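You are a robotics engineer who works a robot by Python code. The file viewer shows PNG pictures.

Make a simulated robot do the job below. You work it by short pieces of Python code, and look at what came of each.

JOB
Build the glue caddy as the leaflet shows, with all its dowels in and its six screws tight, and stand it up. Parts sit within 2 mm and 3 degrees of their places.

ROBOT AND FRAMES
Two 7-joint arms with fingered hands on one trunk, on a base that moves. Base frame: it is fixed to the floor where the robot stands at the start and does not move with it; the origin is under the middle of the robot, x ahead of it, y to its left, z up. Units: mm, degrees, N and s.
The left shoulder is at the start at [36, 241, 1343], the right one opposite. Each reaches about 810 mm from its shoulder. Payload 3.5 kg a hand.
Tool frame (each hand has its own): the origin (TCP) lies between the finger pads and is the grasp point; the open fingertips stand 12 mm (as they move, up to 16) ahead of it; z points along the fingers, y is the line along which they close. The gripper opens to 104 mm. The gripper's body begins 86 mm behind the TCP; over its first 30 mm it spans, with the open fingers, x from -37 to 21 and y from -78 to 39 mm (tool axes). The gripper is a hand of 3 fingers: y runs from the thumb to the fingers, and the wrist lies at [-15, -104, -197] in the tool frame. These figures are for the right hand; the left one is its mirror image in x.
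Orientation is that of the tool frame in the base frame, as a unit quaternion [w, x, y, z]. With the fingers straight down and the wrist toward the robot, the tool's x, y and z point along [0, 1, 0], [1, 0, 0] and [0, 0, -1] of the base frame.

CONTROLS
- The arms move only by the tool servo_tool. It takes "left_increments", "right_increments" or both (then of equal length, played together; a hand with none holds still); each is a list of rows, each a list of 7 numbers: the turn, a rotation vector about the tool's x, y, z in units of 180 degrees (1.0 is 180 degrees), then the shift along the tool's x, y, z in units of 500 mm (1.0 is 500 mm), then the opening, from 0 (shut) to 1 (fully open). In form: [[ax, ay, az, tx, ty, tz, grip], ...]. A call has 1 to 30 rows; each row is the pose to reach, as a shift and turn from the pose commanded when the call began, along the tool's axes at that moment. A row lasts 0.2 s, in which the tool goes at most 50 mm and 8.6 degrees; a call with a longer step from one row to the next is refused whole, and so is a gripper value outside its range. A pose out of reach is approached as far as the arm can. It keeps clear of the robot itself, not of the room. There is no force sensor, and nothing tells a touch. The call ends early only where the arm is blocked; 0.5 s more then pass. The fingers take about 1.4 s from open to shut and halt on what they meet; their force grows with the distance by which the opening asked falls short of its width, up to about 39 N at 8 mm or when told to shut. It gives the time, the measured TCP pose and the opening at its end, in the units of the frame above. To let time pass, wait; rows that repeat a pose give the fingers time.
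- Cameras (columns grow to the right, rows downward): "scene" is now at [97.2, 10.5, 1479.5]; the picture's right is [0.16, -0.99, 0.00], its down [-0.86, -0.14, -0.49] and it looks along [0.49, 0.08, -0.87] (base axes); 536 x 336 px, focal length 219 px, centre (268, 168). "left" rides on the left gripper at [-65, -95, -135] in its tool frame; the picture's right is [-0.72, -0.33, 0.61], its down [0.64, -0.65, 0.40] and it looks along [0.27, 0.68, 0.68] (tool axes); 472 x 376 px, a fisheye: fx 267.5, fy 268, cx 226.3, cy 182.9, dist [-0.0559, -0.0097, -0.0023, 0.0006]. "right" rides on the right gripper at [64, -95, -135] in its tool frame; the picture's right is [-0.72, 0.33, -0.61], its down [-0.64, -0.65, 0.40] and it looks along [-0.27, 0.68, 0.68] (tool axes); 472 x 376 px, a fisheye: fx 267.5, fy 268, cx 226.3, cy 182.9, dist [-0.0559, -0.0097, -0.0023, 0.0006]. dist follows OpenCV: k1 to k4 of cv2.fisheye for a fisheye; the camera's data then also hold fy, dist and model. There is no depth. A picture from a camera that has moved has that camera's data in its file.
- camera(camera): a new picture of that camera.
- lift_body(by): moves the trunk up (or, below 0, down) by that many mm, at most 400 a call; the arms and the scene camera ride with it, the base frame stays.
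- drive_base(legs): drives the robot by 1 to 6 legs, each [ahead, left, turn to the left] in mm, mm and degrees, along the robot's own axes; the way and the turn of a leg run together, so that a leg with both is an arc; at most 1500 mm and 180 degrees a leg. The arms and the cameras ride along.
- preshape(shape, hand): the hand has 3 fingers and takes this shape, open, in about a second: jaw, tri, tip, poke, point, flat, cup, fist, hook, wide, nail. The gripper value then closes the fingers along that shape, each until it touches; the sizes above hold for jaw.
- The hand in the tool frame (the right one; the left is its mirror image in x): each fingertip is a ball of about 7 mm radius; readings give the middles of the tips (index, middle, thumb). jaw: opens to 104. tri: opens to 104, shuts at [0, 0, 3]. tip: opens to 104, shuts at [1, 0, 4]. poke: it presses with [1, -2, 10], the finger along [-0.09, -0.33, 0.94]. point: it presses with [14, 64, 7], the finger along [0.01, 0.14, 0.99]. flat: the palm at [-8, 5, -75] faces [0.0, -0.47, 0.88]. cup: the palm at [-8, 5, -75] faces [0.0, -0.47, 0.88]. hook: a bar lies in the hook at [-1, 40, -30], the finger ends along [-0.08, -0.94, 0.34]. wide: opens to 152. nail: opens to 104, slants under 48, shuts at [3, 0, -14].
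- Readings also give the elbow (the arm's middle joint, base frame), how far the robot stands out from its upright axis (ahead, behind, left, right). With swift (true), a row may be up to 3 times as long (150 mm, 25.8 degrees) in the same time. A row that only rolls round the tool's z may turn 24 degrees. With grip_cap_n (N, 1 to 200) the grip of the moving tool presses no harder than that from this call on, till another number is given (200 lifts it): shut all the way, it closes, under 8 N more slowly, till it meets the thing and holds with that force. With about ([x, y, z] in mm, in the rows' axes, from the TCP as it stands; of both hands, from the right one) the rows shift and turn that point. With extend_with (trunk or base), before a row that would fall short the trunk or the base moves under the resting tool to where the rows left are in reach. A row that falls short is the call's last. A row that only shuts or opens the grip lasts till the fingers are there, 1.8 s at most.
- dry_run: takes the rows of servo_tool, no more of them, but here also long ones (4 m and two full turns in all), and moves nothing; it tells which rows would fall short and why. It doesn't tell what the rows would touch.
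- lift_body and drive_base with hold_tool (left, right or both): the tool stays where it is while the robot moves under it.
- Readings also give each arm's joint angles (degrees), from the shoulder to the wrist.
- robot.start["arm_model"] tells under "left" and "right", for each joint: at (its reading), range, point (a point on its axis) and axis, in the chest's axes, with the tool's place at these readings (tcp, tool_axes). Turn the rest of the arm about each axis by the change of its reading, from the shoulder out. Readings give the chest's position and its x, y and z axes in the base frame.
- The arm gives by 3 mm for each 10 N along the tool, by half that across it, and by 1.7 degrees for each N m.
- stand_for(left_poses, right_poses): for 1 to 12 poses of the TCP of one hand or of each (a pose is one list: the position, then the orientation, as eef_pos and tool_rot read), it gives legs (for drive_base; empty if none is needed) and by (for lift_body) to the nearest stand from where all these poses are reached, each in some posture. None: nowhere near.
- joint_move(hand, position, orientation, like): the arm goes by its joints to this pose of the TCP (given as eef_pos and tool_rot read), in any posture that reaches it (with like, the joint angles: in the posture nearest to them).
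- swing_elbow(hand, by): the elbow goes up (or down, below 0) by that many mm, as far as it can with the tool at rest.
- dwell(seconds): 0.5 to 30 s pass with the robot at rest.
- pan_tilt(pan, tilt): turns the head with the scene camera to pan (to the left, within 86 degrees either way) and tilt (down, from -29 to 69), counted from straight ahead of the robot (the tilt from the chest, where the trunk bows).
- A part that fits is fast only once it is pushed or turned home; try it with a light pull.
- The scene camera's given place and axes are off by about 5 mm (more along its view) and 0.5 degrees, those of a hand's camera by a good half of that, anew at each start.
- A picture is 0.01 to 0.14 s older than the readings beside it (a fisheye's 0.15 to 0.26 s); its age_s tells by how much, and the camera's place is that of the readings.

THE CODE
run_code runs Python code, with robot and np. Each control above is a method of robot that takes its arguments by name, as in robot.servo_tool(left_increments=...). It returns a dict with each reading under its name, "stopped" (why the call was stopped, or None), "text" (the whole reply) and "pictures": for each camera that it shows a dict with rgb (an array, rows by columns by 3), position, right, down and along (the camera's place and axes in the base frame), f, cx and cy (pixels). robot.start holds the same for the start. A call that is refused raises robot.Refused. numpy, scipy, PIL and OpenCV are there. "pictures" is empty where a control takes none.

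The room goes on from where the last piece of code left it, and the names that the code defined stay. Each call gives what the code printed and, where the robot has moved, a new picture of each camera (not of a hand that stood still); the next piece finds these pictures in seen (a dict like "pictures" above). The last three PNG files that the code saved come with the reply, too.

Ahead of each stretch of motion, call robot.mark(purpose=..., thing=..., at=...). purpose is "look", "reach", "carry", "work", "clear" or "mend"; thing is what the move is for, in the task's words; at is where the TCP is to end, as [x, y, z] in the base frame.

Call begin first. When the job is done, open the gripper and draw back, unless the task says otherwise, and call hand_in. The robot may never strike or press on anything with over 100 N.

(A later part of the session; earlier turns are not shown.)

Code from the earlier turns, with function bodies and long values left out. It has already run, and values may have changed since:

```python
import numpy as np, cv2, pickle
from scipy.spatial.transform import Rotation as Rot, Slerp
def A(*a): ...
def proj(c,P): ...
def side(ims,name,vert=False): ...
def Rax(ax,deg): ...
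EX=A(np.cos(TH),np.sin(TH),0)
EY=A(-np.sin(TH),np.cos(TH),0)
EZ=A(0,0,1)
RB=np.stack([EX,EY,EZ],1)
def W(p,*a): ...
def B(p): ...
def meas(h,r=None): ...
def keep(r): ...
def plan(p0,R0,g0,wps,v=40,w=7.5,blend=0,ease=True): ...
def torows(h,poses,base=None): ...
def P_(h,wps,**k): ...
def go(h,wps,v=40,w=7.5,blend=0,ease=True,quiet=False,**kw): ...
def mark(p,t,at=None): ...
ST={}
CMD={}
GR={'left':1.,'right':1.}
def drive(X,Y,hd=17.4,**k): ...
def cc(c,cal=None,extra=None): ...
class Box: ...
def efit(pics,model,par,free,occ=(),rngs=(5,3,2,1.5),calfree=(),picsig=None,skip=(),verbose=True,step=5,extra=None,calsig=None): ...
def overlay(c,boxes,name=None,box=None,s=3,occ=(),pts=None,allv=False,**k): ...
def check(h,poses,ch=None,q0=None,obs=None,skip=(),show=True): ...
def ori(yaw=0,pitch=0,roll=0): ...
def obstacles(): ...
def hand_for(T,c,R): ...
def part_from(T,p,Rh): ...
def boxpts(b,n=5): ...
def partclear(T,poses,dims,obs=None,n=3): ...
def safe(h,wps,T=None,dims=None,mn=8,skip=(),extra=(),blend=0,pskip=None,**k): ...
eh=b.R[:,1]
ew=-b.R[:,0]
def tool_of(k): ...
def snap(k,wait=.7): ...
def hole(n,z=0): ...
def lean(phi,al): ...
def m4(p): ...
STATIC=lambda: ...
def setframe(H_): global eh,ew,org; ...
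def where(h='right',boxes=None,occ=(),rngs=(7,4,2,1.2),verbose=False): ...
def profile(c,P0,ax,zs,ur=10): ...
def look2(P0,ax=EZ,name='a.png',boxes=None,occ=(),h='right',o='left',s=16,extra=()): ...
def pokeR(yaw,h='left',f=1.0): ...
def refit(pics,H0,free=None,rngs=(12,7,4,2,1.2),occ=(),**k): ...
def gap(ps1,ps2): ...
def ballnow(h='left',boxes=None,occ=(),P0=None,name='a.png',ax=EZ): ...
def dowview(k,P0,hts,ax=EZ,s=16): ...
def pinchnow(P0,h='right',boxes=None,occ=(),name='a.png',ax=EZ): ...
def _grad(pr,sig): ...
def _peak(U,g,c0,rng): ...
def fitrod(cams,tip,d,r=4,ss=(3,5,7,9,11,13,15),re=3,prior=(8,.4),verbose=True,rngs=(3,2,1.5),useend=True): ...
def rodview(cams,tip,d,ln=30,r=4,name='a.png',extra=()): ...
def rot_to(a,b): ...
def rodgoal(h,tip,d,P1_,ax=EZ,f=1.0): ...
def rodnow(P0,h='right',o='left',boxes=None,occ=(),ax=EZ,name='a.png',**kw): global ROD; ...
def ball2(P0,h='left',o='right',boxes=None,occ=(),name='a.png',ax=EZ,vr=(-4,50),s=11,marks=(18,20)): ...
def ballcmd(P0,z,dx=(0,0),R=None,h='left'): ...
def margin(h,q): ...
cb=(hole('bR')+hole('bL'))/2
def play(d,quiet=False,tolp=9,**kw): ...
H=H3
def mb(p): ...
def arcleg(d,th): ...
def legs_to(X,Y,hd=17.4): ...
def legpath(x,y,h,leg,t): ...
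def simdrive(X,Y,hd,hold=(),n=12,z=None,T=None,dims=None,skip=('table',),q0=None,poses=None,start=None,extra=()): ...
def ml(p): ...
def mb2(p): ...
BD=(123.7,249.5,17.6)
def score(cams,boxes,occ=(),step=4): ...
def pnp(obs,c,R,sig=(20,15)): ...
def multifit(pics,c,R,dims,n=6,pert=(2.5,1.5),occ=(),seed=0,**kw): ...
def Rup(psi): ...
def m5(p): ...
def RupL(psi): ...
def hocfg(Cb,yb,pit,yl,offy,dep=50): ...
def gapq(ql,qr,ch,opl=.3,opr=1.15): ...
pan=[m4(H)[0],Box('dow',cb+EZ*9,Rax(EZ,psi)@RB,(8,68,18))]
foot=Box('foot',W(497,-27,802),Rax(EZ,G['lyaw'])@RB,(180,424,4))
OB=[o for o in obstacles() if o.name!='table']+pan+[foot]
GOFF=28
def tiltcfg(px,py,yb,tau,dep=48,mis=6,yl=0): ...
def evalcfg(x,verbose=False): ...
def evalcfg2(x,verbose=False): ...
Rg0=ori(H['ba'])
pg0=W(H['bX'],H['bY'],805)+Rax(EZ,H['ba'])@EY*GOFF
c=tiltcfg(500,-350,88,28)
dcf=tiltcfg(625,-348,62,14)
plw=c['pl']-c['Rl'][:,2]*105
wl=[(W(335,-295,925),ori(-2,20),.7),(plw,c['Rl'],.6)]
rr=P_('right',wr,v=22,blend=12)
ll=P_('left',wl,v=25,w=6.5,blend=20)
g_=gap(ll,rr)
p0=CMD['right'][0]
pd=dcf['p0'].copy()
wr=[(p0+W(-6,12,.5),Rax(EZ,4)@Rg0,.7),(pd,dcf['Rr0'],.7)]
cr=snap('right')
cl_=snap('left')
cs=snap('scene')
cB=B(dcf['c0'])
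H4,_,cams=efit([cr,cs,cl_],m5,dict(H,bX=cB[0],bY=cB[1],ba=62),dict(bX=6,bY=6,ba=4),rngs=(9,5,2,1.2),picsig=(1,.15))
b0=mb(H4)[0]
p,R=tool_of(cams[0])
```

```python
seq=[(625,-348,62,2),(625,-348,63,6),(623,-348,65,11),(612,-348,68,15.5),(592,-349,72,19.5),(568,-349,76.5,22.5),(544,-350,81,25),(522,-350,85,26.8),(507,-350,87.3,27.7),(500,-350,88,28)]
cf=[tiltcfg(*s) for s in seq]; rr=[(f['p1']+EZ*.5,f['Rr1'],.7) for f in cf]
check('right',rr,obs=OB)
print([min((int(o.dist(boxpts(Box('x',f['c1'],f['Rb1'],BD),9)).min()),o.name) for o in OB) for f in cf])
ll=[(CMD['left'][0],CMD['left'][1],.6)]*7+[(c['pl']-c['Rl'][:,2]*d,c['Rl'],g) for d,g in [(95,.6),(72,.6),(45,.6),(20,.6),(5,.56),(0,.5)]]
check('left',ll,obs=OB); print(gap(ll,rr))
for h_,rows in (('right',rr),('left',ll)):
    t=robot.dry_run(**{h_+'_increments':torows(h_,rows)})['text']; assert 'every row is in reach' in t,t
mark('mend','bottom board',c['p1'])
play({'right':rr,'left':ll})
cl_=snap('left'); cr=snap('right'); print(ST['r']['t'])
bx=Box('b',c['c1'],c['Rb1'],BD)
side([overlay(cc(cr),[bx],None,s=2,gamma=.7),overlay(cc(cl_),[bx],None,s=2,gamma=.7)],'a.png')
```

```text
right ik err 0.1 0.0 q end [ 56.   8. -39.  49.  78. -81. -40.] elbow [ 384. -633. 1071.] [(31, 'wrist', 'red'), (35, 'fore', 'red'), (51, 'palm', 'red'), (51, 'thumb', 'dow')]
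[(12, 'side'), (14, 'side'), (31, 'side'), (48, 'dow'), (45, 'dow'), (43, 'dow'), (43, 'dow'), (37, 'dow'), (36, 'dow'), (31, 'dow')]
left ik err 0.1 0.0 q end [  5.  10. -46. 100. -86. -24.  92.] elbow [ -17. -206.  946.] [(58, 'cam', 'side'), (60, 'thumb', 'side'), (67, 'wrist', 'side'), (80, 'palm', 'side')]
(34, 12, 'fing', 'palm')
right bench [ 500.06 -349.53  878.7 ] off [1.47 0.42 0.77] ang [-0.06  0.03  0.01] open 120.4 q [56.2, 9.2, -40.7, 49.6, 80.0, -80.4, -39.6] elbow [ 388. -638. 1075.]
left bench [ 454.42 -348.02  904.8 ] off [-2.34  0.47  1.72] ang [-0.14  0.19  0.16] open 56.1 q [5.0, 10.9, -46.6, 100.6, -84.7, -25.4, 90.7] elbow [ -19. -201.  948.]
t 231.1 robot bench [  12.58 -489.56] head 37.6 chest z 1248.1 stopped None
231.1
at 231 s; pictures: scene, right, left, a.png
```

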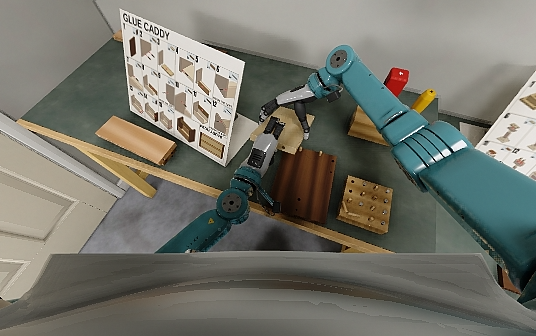

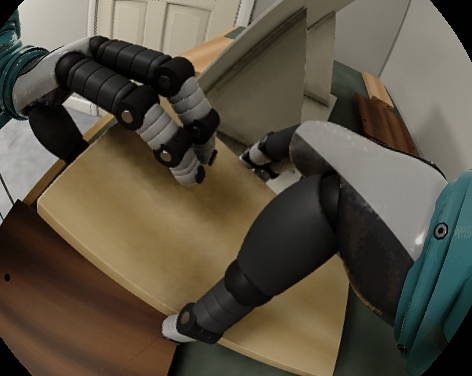

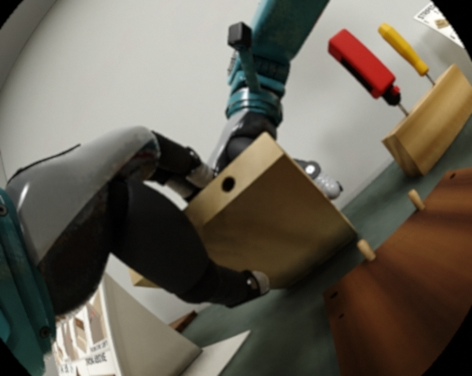

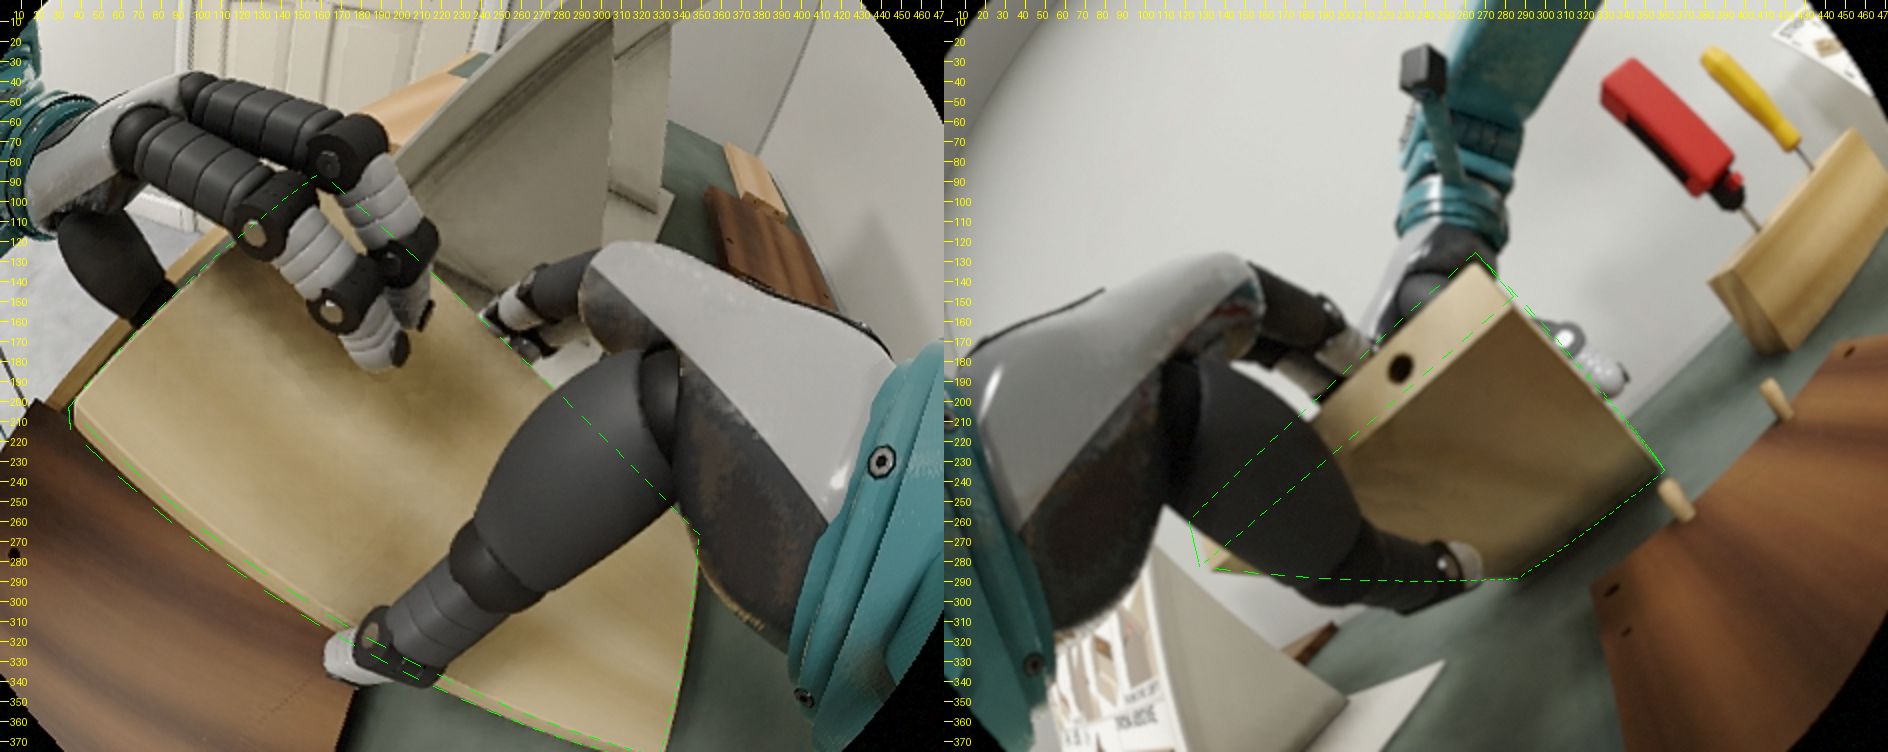

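```python
p0=CMD['left'][0]+c['Rl'][:,2]*5-c['Rl'][:,1]*2.5
play({'left':[(p0,c['Rl'],g) for g in (.38,.24,.1,0,0)]},grip_cap_n=200,quiet=True)
print(ST['r']['left_opening'],ST['r']['left_fingertips'])
pr0,Rr0_=CMD['right']
RW2=(W(560,-470,1010),lean(60,5))
wr=[(pr0,Rr0_,.95),(pr0-Rr0_[:,2]*40,Rr0_,.95),(W(535,-430,1005),lean(65,0),.95)]
safe('right',wr,blend=12,extra=pan)
rr=[(pr0,Rr0_,.85),(pr0,Rr0_,.95)]+plan(pr0,Rr0_,.95,wr[1:],v=24,blend=12); g_=gap([CMD['left']+(0,)],rr); print(g_); assert g_[0]>15
mark('clear','bottom board',wr[-1][0])
play({'right':rr})
cl_=snap('left'); cr=snap('right'); cs=snap('scene'); print(ST['r']['left_opening'],ST['r']['left_fingertips'])
bx,cams=multifit([cl_,cs,cr],c['c1'],c['Rb1'],BD,n=5,sig=(6,4),rngs=(6,3,2,1.2),picsig=(.7,.1))
p,R=tool_of(cams[0]); Tb=(bx.R.T@(p-bx.c),bx.R.T@R); print(Tb)
side([overlay(cams[2],[bx],None,s=2,gamma=.7),overlay(cams[0],[bx],None,s=2,gamma=.7)],'a.png')
```

```text
19.0 [[-6.6, 15.9, 2.3], [10.2, 16.8, 3.3], [-1.0, -11.1, 1.1]]
arm [(42, 'wrist', 'red'), (50, 'fore', 'red'), (64, 'palm', 'red')] ik 0.1
(40, 0, 'fing', 'palm')
right bench [ 537.   -430.28 1003.2 ] off [ 2.   -0.28 -1.8 ] ang [ 0.02 -0.26 -0.08] open 144.4 q [52.2, 32.2, -39.1, 105.4, 55.3, -81.4, 3.2] elbow [ 394. -758. 1082.]
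t 236.4 robot bench [  12.58 -489.56] head 37.6 chest z 1248.1 stopped None
17.8 [[-7.3, 14.5, 2.4], [10.0, 15.3, 2.5], [-1.0, -11.1, 1.1]]
score [  0.52 390.  ]
(array([ 0.56, 78.62, -2.76]), array([[ 1.  ,  0.02,  0.01],
       [ 0.01, -0.11, -0.99],
       [-0.02,  0.99, -0.11]]))
at 236 s; pictures: scene, right, left, a.png
```

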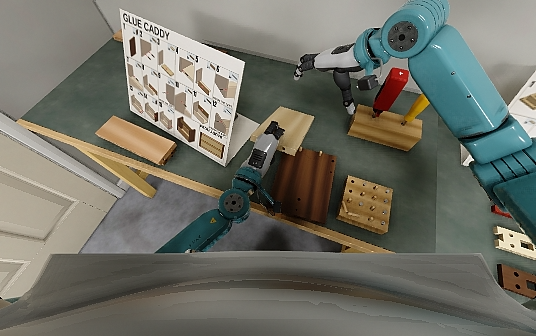

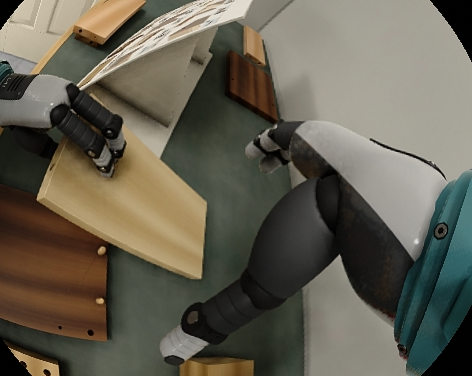

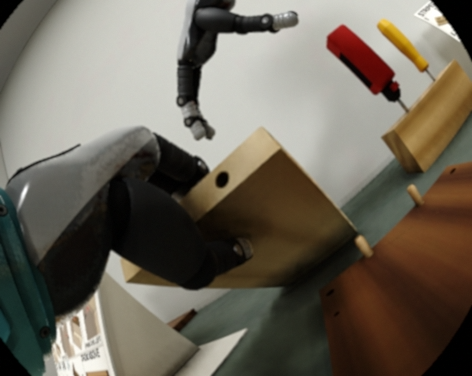

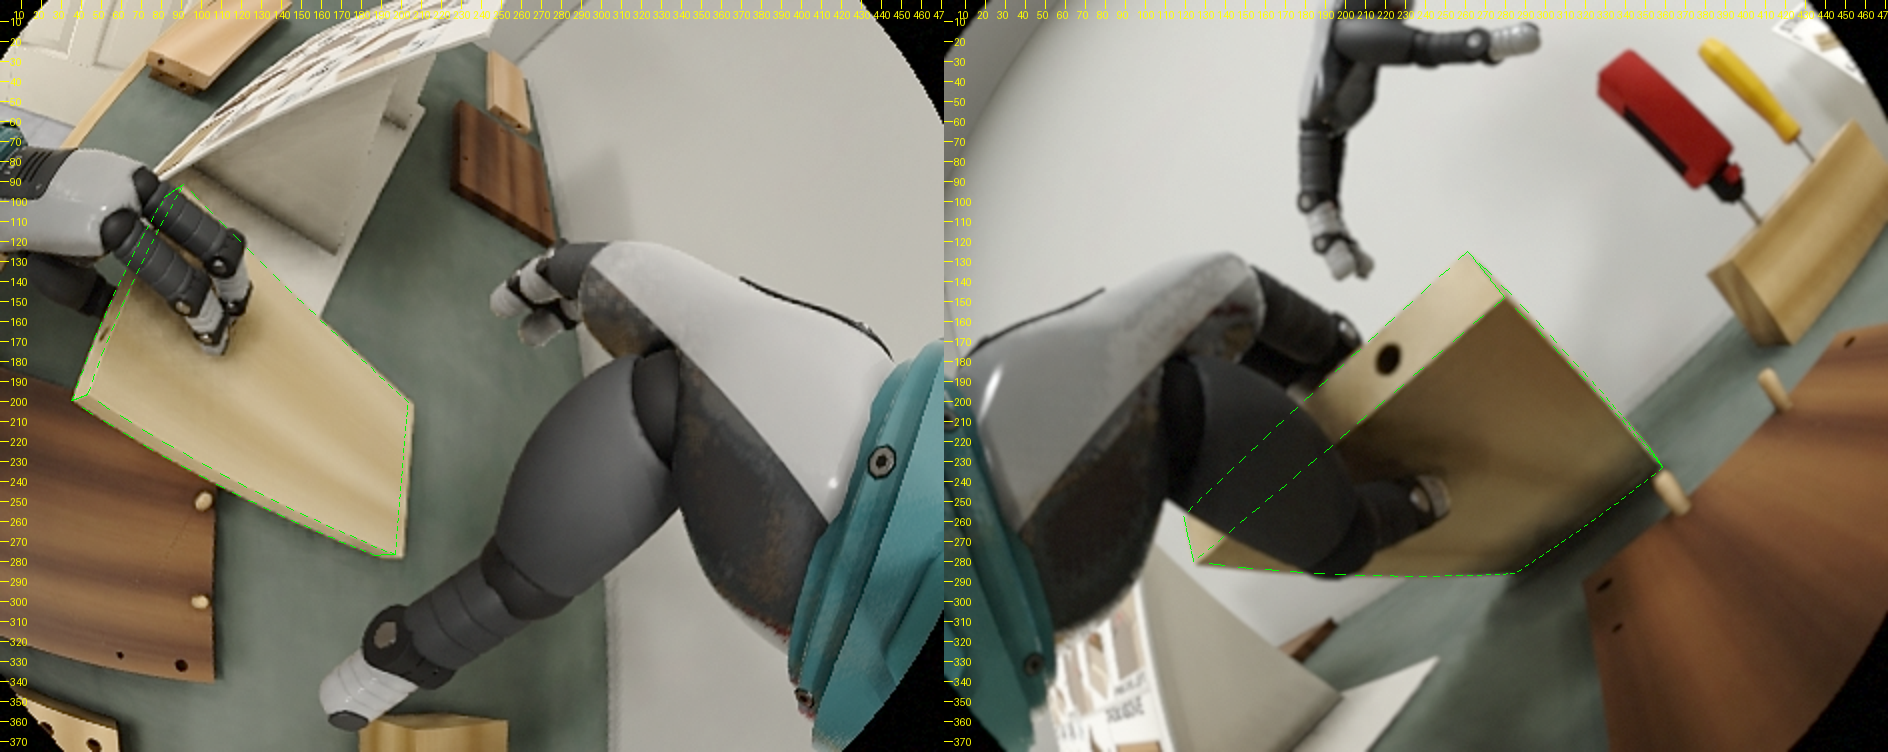

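```python
print(simdrive(-69,-427,17.4,hold=('left',),extra=pan+[bx]))
print(simdrive(-69,-427,17.4,hold=('left',),extra=pan))
mark('carry','bottom board',cb+EZ*225)
r=drive(-69,-427,17.4,hold_tool='left')
keep(robot.preshape(shape='poke',hand='right')); GR['right']=1.0
cl_=snap('left'); cr=snap('right'); cs=snap('scene'); print(ST['r']['left_opening'],ST['r']['left_fingertips'])
H4,_,cams=efit([cr,cs,cl_],m4,H,dict(AX=4,AY=4,Aa=2,cX=4,cY=4,kX=4,kY=4),rngs=(5,3,2,1.2),picsig=(1,.15),occ=[bx])
side([overlay(cams[0],m4(H4),None,s=2,gamma=.7),overlay(cams[2],m4(H4),None,s=2,gamma=.7)],'a.png')
```

```text
left (7, 'palm', 'A', 0.0) part (999,) ik 0.1 margin 31 end [ 459. -349.  898.]
right (106, 'palm', 'red', 0.17) part (999,) ik 0 margin 999 end [ 443. -554. 1003.]
7
left (37, 'thumb', 'side', 0.0) part (999,) ik 0.1 margin 31 end [ 459. -349.  898.]
right (106, 'palm', 'red', 0.17) part (999,) ik 0 margin 999 end [ 443. -554. 1003.]
37
left bench [ 455.69 -353.34  898.8 ] off [0. 0. 0.] ang [0. 0. 0.] open 17.6 q [6.6, 8.1, -37.3, 94.9, -87.3, -35.5, 93.2] elbow [  13. -159.  944.]
right bench [ 440.01 -558.86 1002.3 ] off [0. 0. 0.] ang [0. 0. 0.] open 144.4 q [52.3, 32.2, -39.1, 105.4, 55.4, -81.5, 3.1] elbow [ 189. -811. 1081.]
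t 240.0 robot bench [ -71.91 -420.75] head 17.0 chest z 1248.1 stopped None
17.0 [[-7.3, 14.5, 2.4], [10.0, 15.3, 2.5], [-2.4, -11.4, 0.7]]
AX=398.93(0.76) AY=-448.79(0.71) Aa=4.16(0.14) cX=650.15(1.01) cY=-632.51(0.91) kX=387.43(0.74) kY=-621.46(0.73)
resid [(179, 200, 0.1), (180, 131, 0.12), (178, 140, 0.1)]
at 242 s; pictures: scene, right, left, a.png
```

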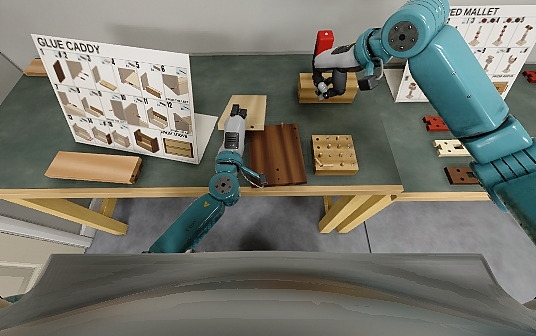

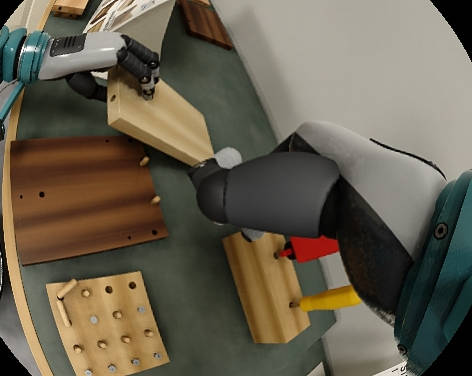

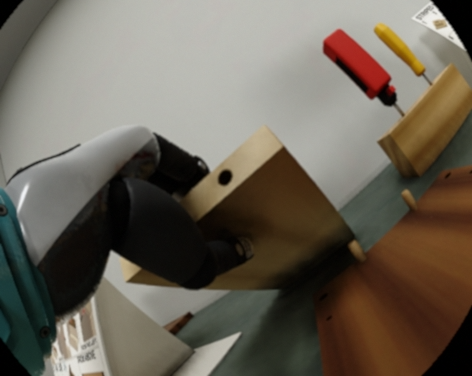

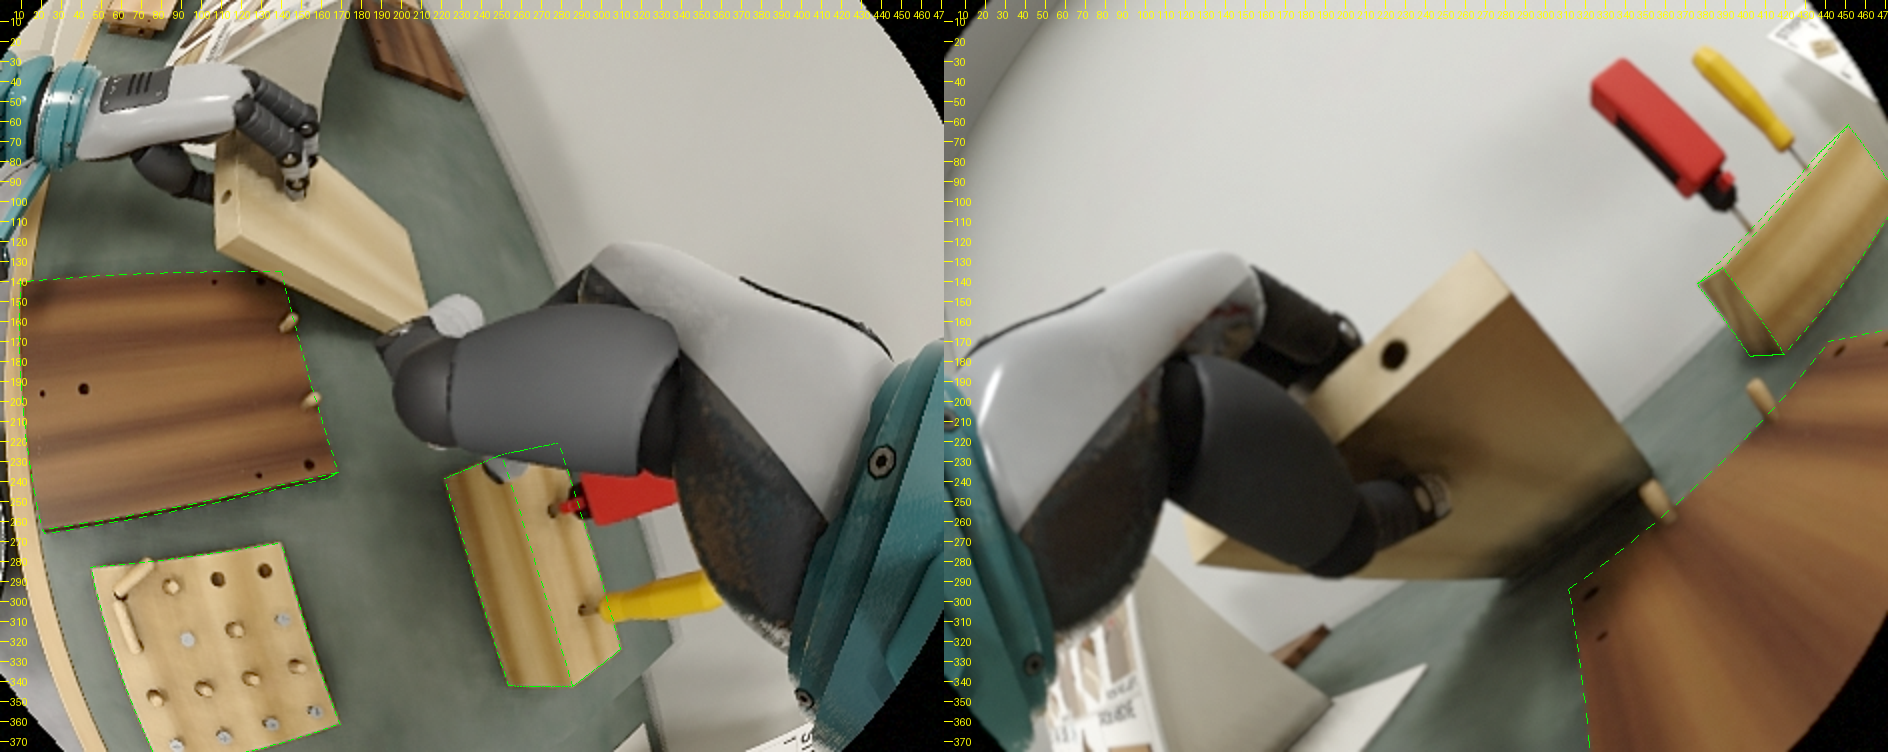

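```python
H.update({k_:H4[k_] for k_ in ('AX','AY','Aa')}); H['AY']-=.5; setframe(H); psi=H['Aa']; cb=(hole('bR')+hole('bL'))/2
Rup=Rax(EZ,psi)@np.stack([EY,EZ,EX],1)
c_s,R_s=part_from(Tb,*CMD['left']); low_s=c_s-R_s[:,1]*125; low_e=cb+EZ*31
sl=Slerp([0,1],Rot.from_matrix([R_s,Rup])); ll=[]
for t in [.02,.07,.15,.25,.36,.47,.58,.69,.79,.88,.95,.99,1]:
    R_=sl(t).as_matrix(); lo=low_s+(low_e-low_s)*t**1.25; lo[2]=low_s[2]+(low_e[2]+8-low_s[2])*min(1,np.sin(min(1,t*1.6)*np.pi/2))-8*max(0,(t-.8)/.2)
    ll.append(hand_for(Tb,lo+R_[:,1]*125,R_)+(0.,))
OB=[o for o in obstacles() if o.name!='table']+[m4(H)[0],Box('dow',cb+EZ*9,Rax(EZ,psi)@RB,(8,68,18)),foot]
check('left',ll,obs=OB); print(partclear(Tb,ll,BD,OB))
RW=(W(462,-600,888),lean(75,38),1.)
rr=P_('right',[RW],v=16,w=4); safe('right',[RW]); g_=gap(ll,rr); print(g_); assert g_[0]>25
t=robot.dry_run(left_increments=torows('left',ll))['text']; assert 'every row is in reach' in t,t
play({'left':ll,'right':rr})
def fitpair(pics,c,R,dims,rngs=(6,3,2,1.2),sig=(5,3),static=None,n=1,pert=(2,1),picsig=(1.5,.2),occ=(),name='A'):
    st=static or STATIC(); best=None; rs=np.random.RandomState(0)
    for i in range(n):
        c1=c+(rs.randn(3)*pert[0] if i else 0); R1=R@Rot.from_rotvec(np.radians(rs.randn(3)*pert[1]*(i>0))).as_matrix()
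        mm=lambda p:[Box(name,c1+R1@A(p['x'],p['y'],p['z']),R1@Rot.from_rotvec(np.radians([p['a'],p['b'],p['c']])).as_matrix(),dims)]+st
        pp,_,cams=efit(pics,mm,dict(x=0,y=0,z=0,a=0,b=0,c=0),dict(x=sig[0],y=sig[0],z=sig[0],a=sig[1],b=sig[1],c=sig[1]),rngs=rngs,picsig=picsig,verbose=False,step=4,occ=occ)
        s=score(cams,mm(pp),occ)
        if best is None or s[0]>best[0][0]: best=(s,mm(pp)[0],cams)
    print('score',np.round(best[0],2)); return best[1],best[2]
def F(v): return A(v@eh,v@ew,v[2])     # caddy frame: h, w, up
cl_=snap('left'); cr=snap('right'); cs=snap('scene')
bx,cams=fitpair([cr,cl_,cs],*part_from(Tb,*meas('left')),BD,n=3,rngs=(9,5,2,1.2))
lo=bx.c-bx.R[:,1]*124.9; print('low end - target (h,w,z)',F(lo-cb),'up',F(bx.R[:,1]),'width dir',F(bx.R[:,0]))
side([overlay(cams[0],[bx]+STATIC(),None,s=2,gamma=.7),overlay(cams[1],[bx]+STATIC(),None,s=2,gamma=.7)],'a.png')
```

```text
left ik err 0.1 0.0 q end [  58.  -22.  -21.   76.  -14. -106.   29.] elbow [ 219. -311. 1099.] [(63, 'cam', 'side'), (69, 'wrist', 'side'), (80, 'thumb', 'side'), (84, 'palm', 'side')]
[(13, 'dow'), (31, 'side'), (62, 'leaf')]
arm [(39, 'thumb', 'block'), (48, 'fing', 'block'), (71, 'palm', 'block')] ik 0.1
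(93, 7, 'cam', 'wrist')
left bench [ 493.76 -442.19 1052.3 ] off [ 1.87 -0.23 -0.62] ang [-0.06  0.09  0.02] open 16.4 q [69.3, -5.9, -46.0, 74.8, 17.9, -104.8, 51.4] elbow [ 261. -239. 1132.]
right bench [ 461.59 -601.04  886.6 ] off [-0.41 -1.04 -1.4 ] ang [ 0.13 -0.11 -0.04] open 0.0 q [37.0, 43.3, -50.2, 105.2, 39.5, -42.9, -37.6] elbow [ 117. -857. 1053.]
t 245.1 robot bench [ -71.88 -420.65] head 17.0 chest z 1248.1 stopped None
score [   0.74 1045.  ]
low end - target (h,w,z) [26.66  0.42 32.99] up [-0.14 -0.01  0.99] width dir [0.02 1.   0.01]
at 245 s; pictures: scene, right, left, a.png
```

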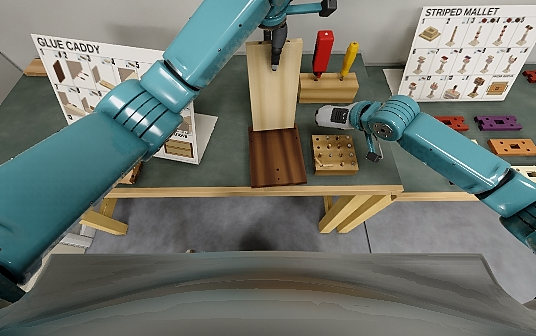

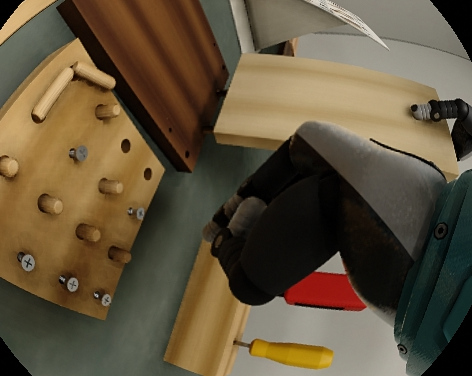

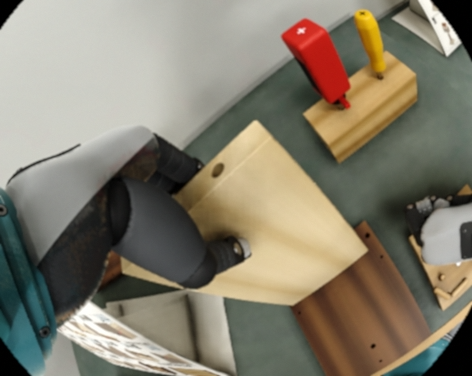

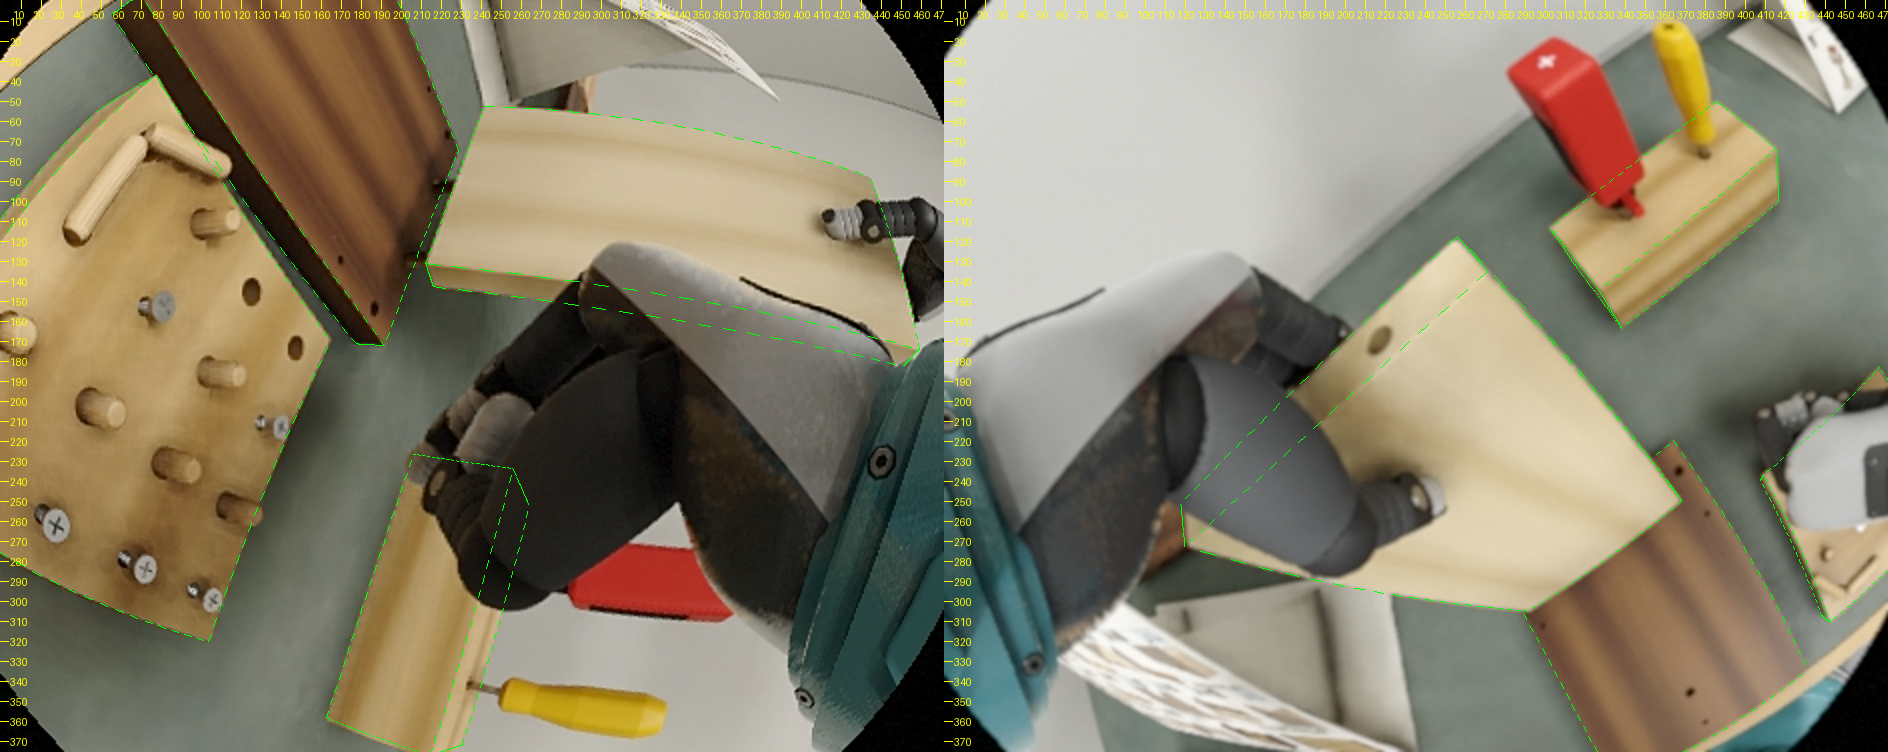

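```python
def partgoal(h,bx,cg,Rg_):
    Q=Rg_@bx.R.T; p0,R0=CMD[h]; return cg+Q@(p0-bx.c),Q@R0
def seepart(h,bx0,T,target,Rgoal,dims,cams_=('right','left'),static=None,name='a.png',rngs=(5,3,2,1.2),n=1,occ=(),L=124.9,zoomat=None):
    pics=[snap(k_) for k_ in cams_]
    bx,cams=fitpair(pics,*part_from(T,*meas(h)),dims,static=static,rngs=rngs,n=n,occ=occ)
    lo=bx.c-bx.R[:,1]*L; e=np.degrees(Rot.from_matrix(bx.R@Rgoal.T).as_rotvec())
    print('low end - target (h,w,z)',F(lo-target),'turn about (h,w,z)',F(e),'open',ST['r'][h+'_opening'],'lag',F(meas(h)[0]-CMD[h][0]))
    st=static or STATIC(); ims=[]
    for c_ in cams:
        uv=proj(c_,lo); hw=max(45,95*c_['f']/np.linalg.norm(lo-c_['position']))
        ims.append(overlay(c_,[bx]+st,None,box=(uv[0]-hw,uv[1]-hw,uv[0]+hw,uv[1]+hw),s=400/hw,gamma=.65))
    if name: side(ims,name)
    p,R=meas(h); return bx,(bx.R.T@(p-bx.c),bx.R.T@R),cams
p,R=meas('left'); Tb=(bx.R.T@(p-bx.c),bx.R.T@R)
pg,Rg=partgoal('left',bx,cb+EZ*(124.9+24),Rup)
go('left',[(pg,Rg,0)],v=5,w=2.2,quiet=True)
bx,Tb,cams=seepart('left',bx,Tb,cb,Rup,BD)
```

```text
score [  0.73 767.  ]
low end - target (h,w,z) [ 2.09  1.23 24.23] turn about (h,w,z) [-0.54  0.52 -0.15] open 16.3 lag [-1.52 -0.7  -0.47]
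at 247 s; pictures: scene, left, a.png
```

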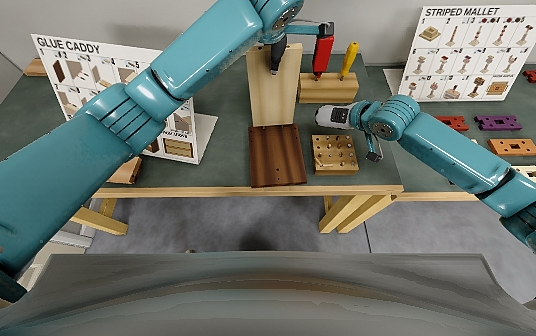

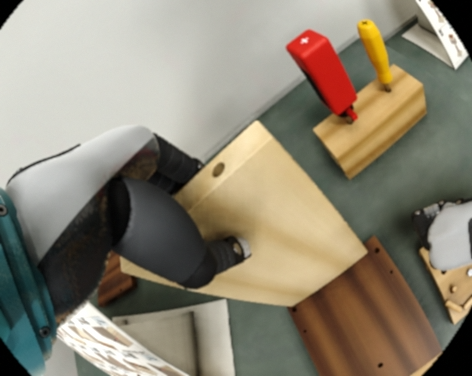

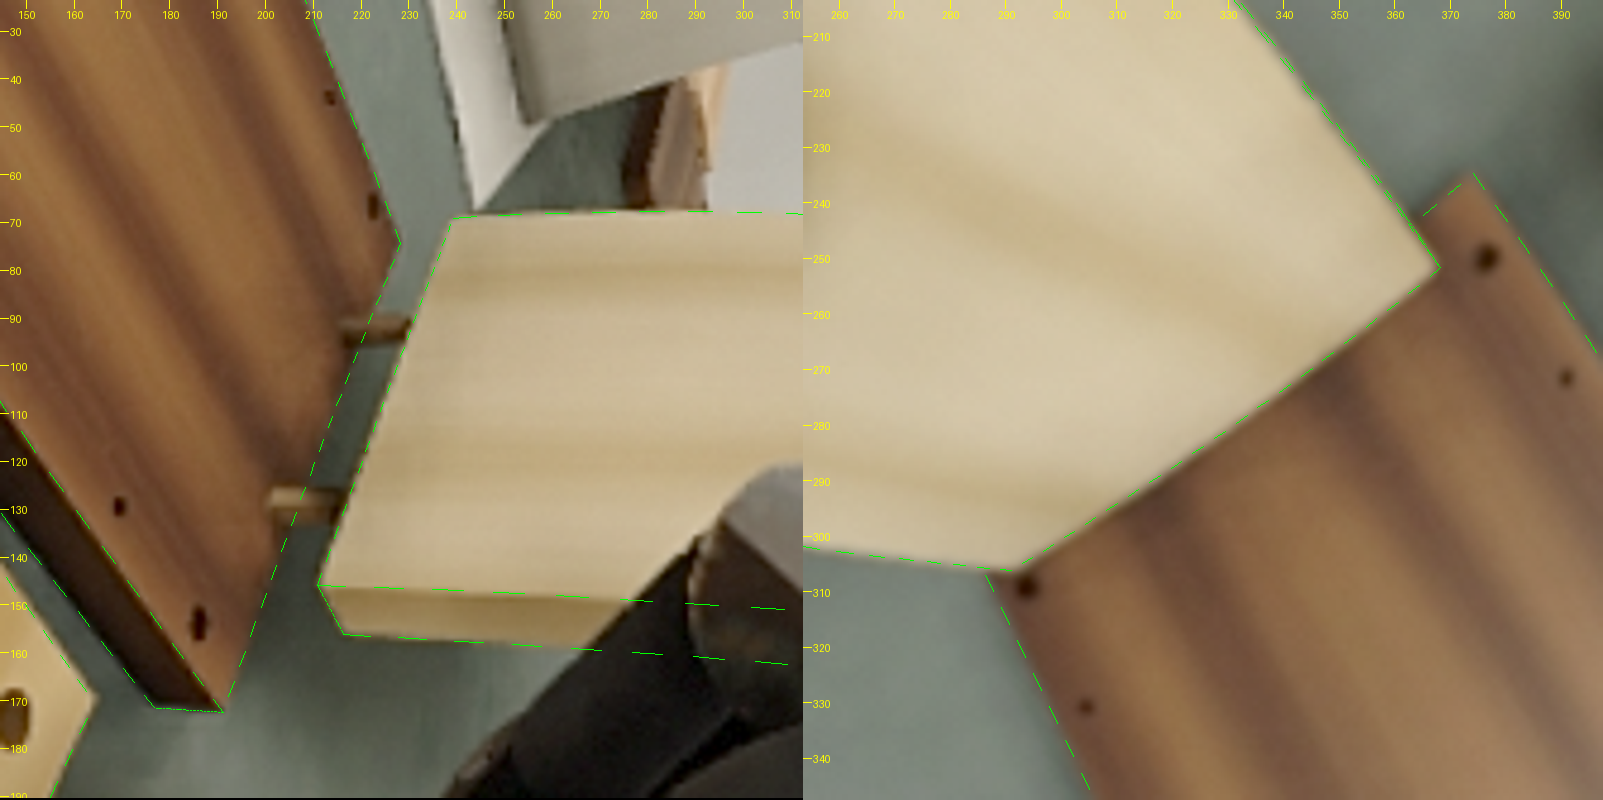

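```python
pg,Rg=partgoal('left',bx,cb+EZ*(124.9+19.5),Rup)
play({'left':[((CMD['left'][0]+pg)/2,Rg,0),(pg,Rg,0)]},quiet=True)
bx,Tb,cams=seepart('left',bx,Tb,cb,Rup,BD)
```

```text
score [  0.73 767.  ]
low end - target (h,w,z) [ 1.08 -1.27 20.66] turn about (h,w,z) [0.28 0.21 0.23] open 16.2 lag [-1.46 -1.44 -1.78]
at 247 s; pictures: scene, left, a.png
```

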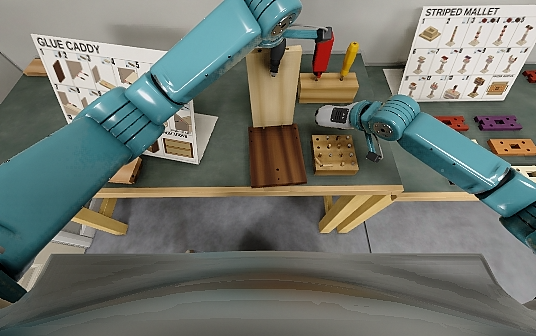

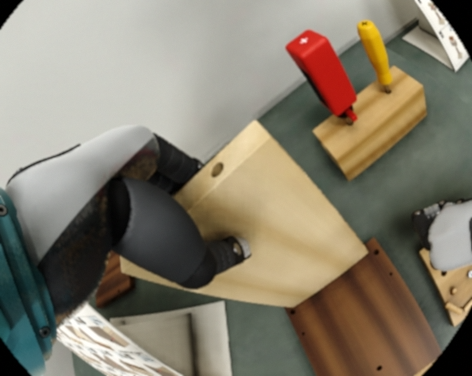

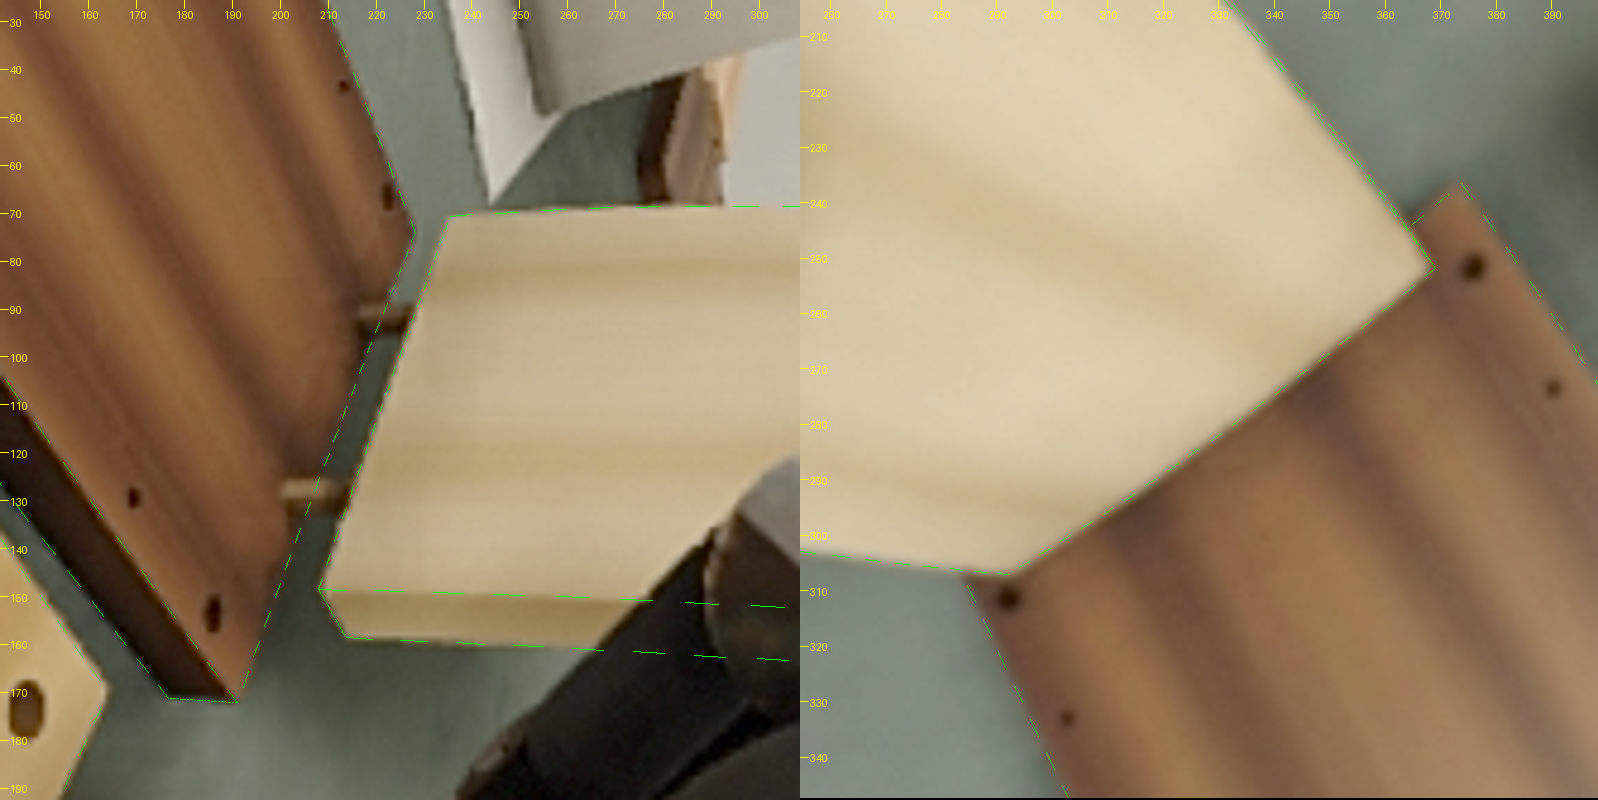

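```python
p0=CMD['left'][0]-eh*1.1+ew*1.2; R0=CMD['left'][1]
mark('work','bottom board',p0-EZ*8)
play({'left':[(p0-EZ*z,R0,0) for z in (1,3,5.5,8)]},quiet=True)
bx,Tb,cams=seepart('left',bx,Tb,cb,Rup,BD)
```

```text
score [  0.71 769.  ]
low end - target (h,w,z) [-0.16 -0.29 15.25] turn about (h,w,z) [0.55 0.13 0.07] open 16.2 lag [-0.59 -1.23  2.52]
at 248 s; pictures: scene, left, a.png
```

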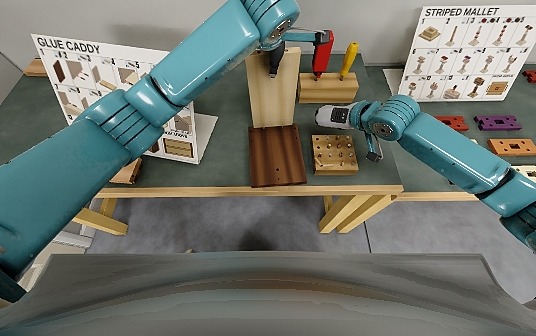

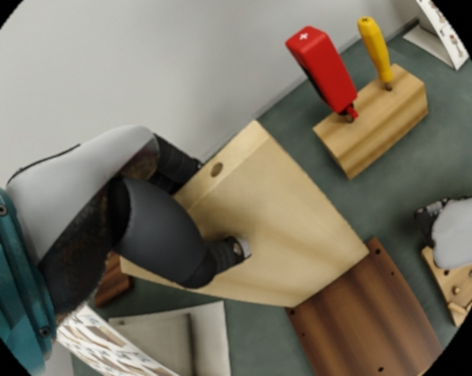

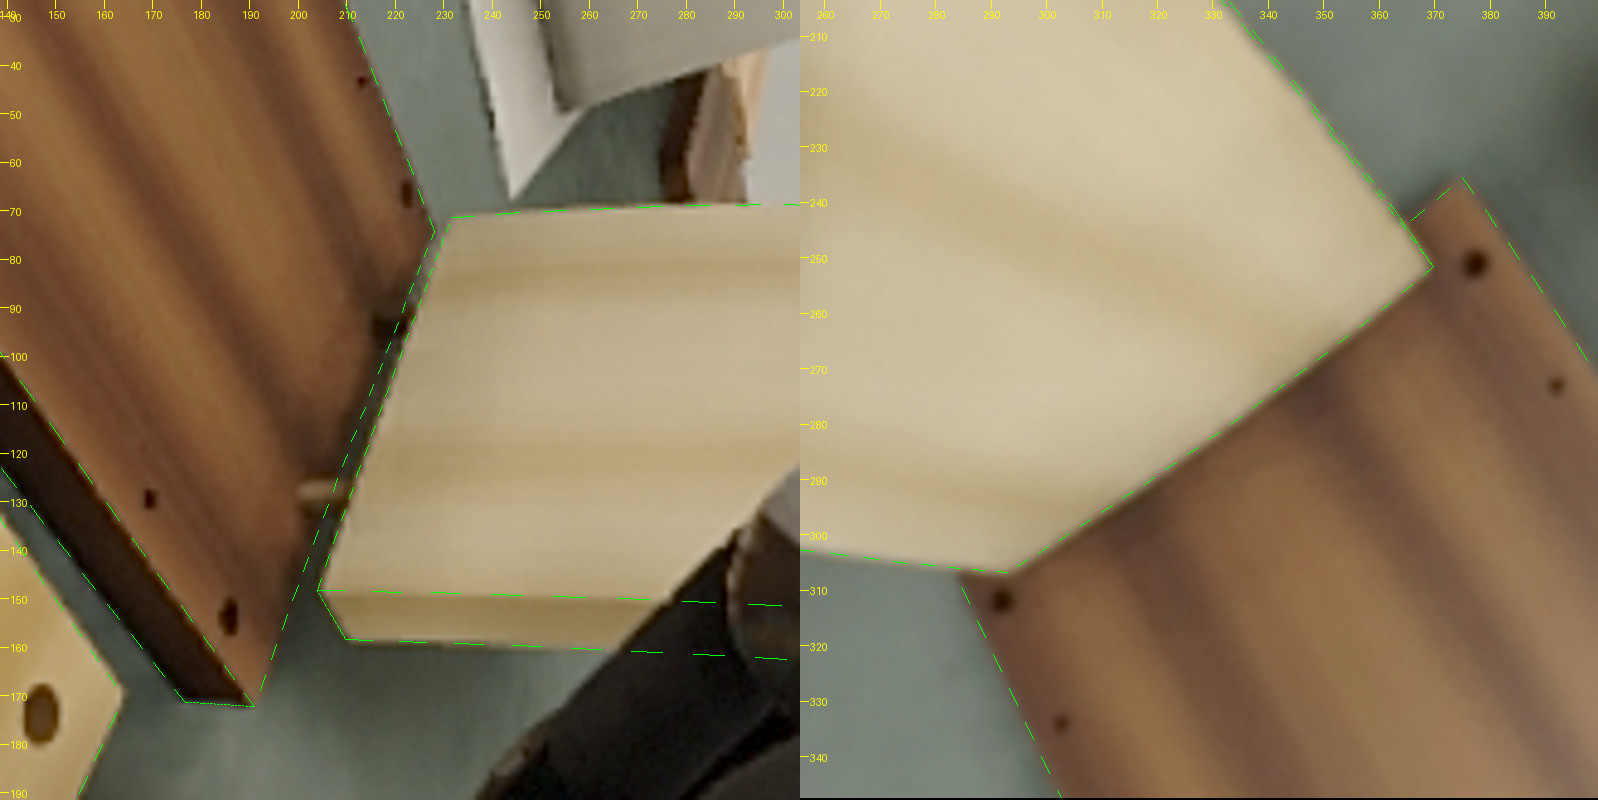

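```python
p0=CMD['left'][0]
play({'left':[(p0-EZ*z,R0,0) for z in (4,8,12,16)]},quiet=True)
T0=Tb; bx,Tb,cams=seepart('left',bx,Tb,cb,Rup,BD,rngs=(8,4,2,1.2)); print(T0[0],Tb[0],ST['r']['left_fingertips'])
```

```text
LAG left [ 1.88 -2.71 13.42] t: 249.3
score [  0.72 771.  ]
low end - target (h,w,z) [ 0.16 -0.07 11.58] turn about (h,w,z) [ 0.04  0.19 -0.28] open 16.9 lag [-1.68 -2.84 13.42]
[ 0.99 76.57 -3.9 ] [ 0.97 75.11 -2.68] [[-5.6, 15.4, 2.4], [10.9, 15.4, 3.0], [-1.2, -10.2, -0.6]]
at 249 s; pictures: scene, left, a.png
```

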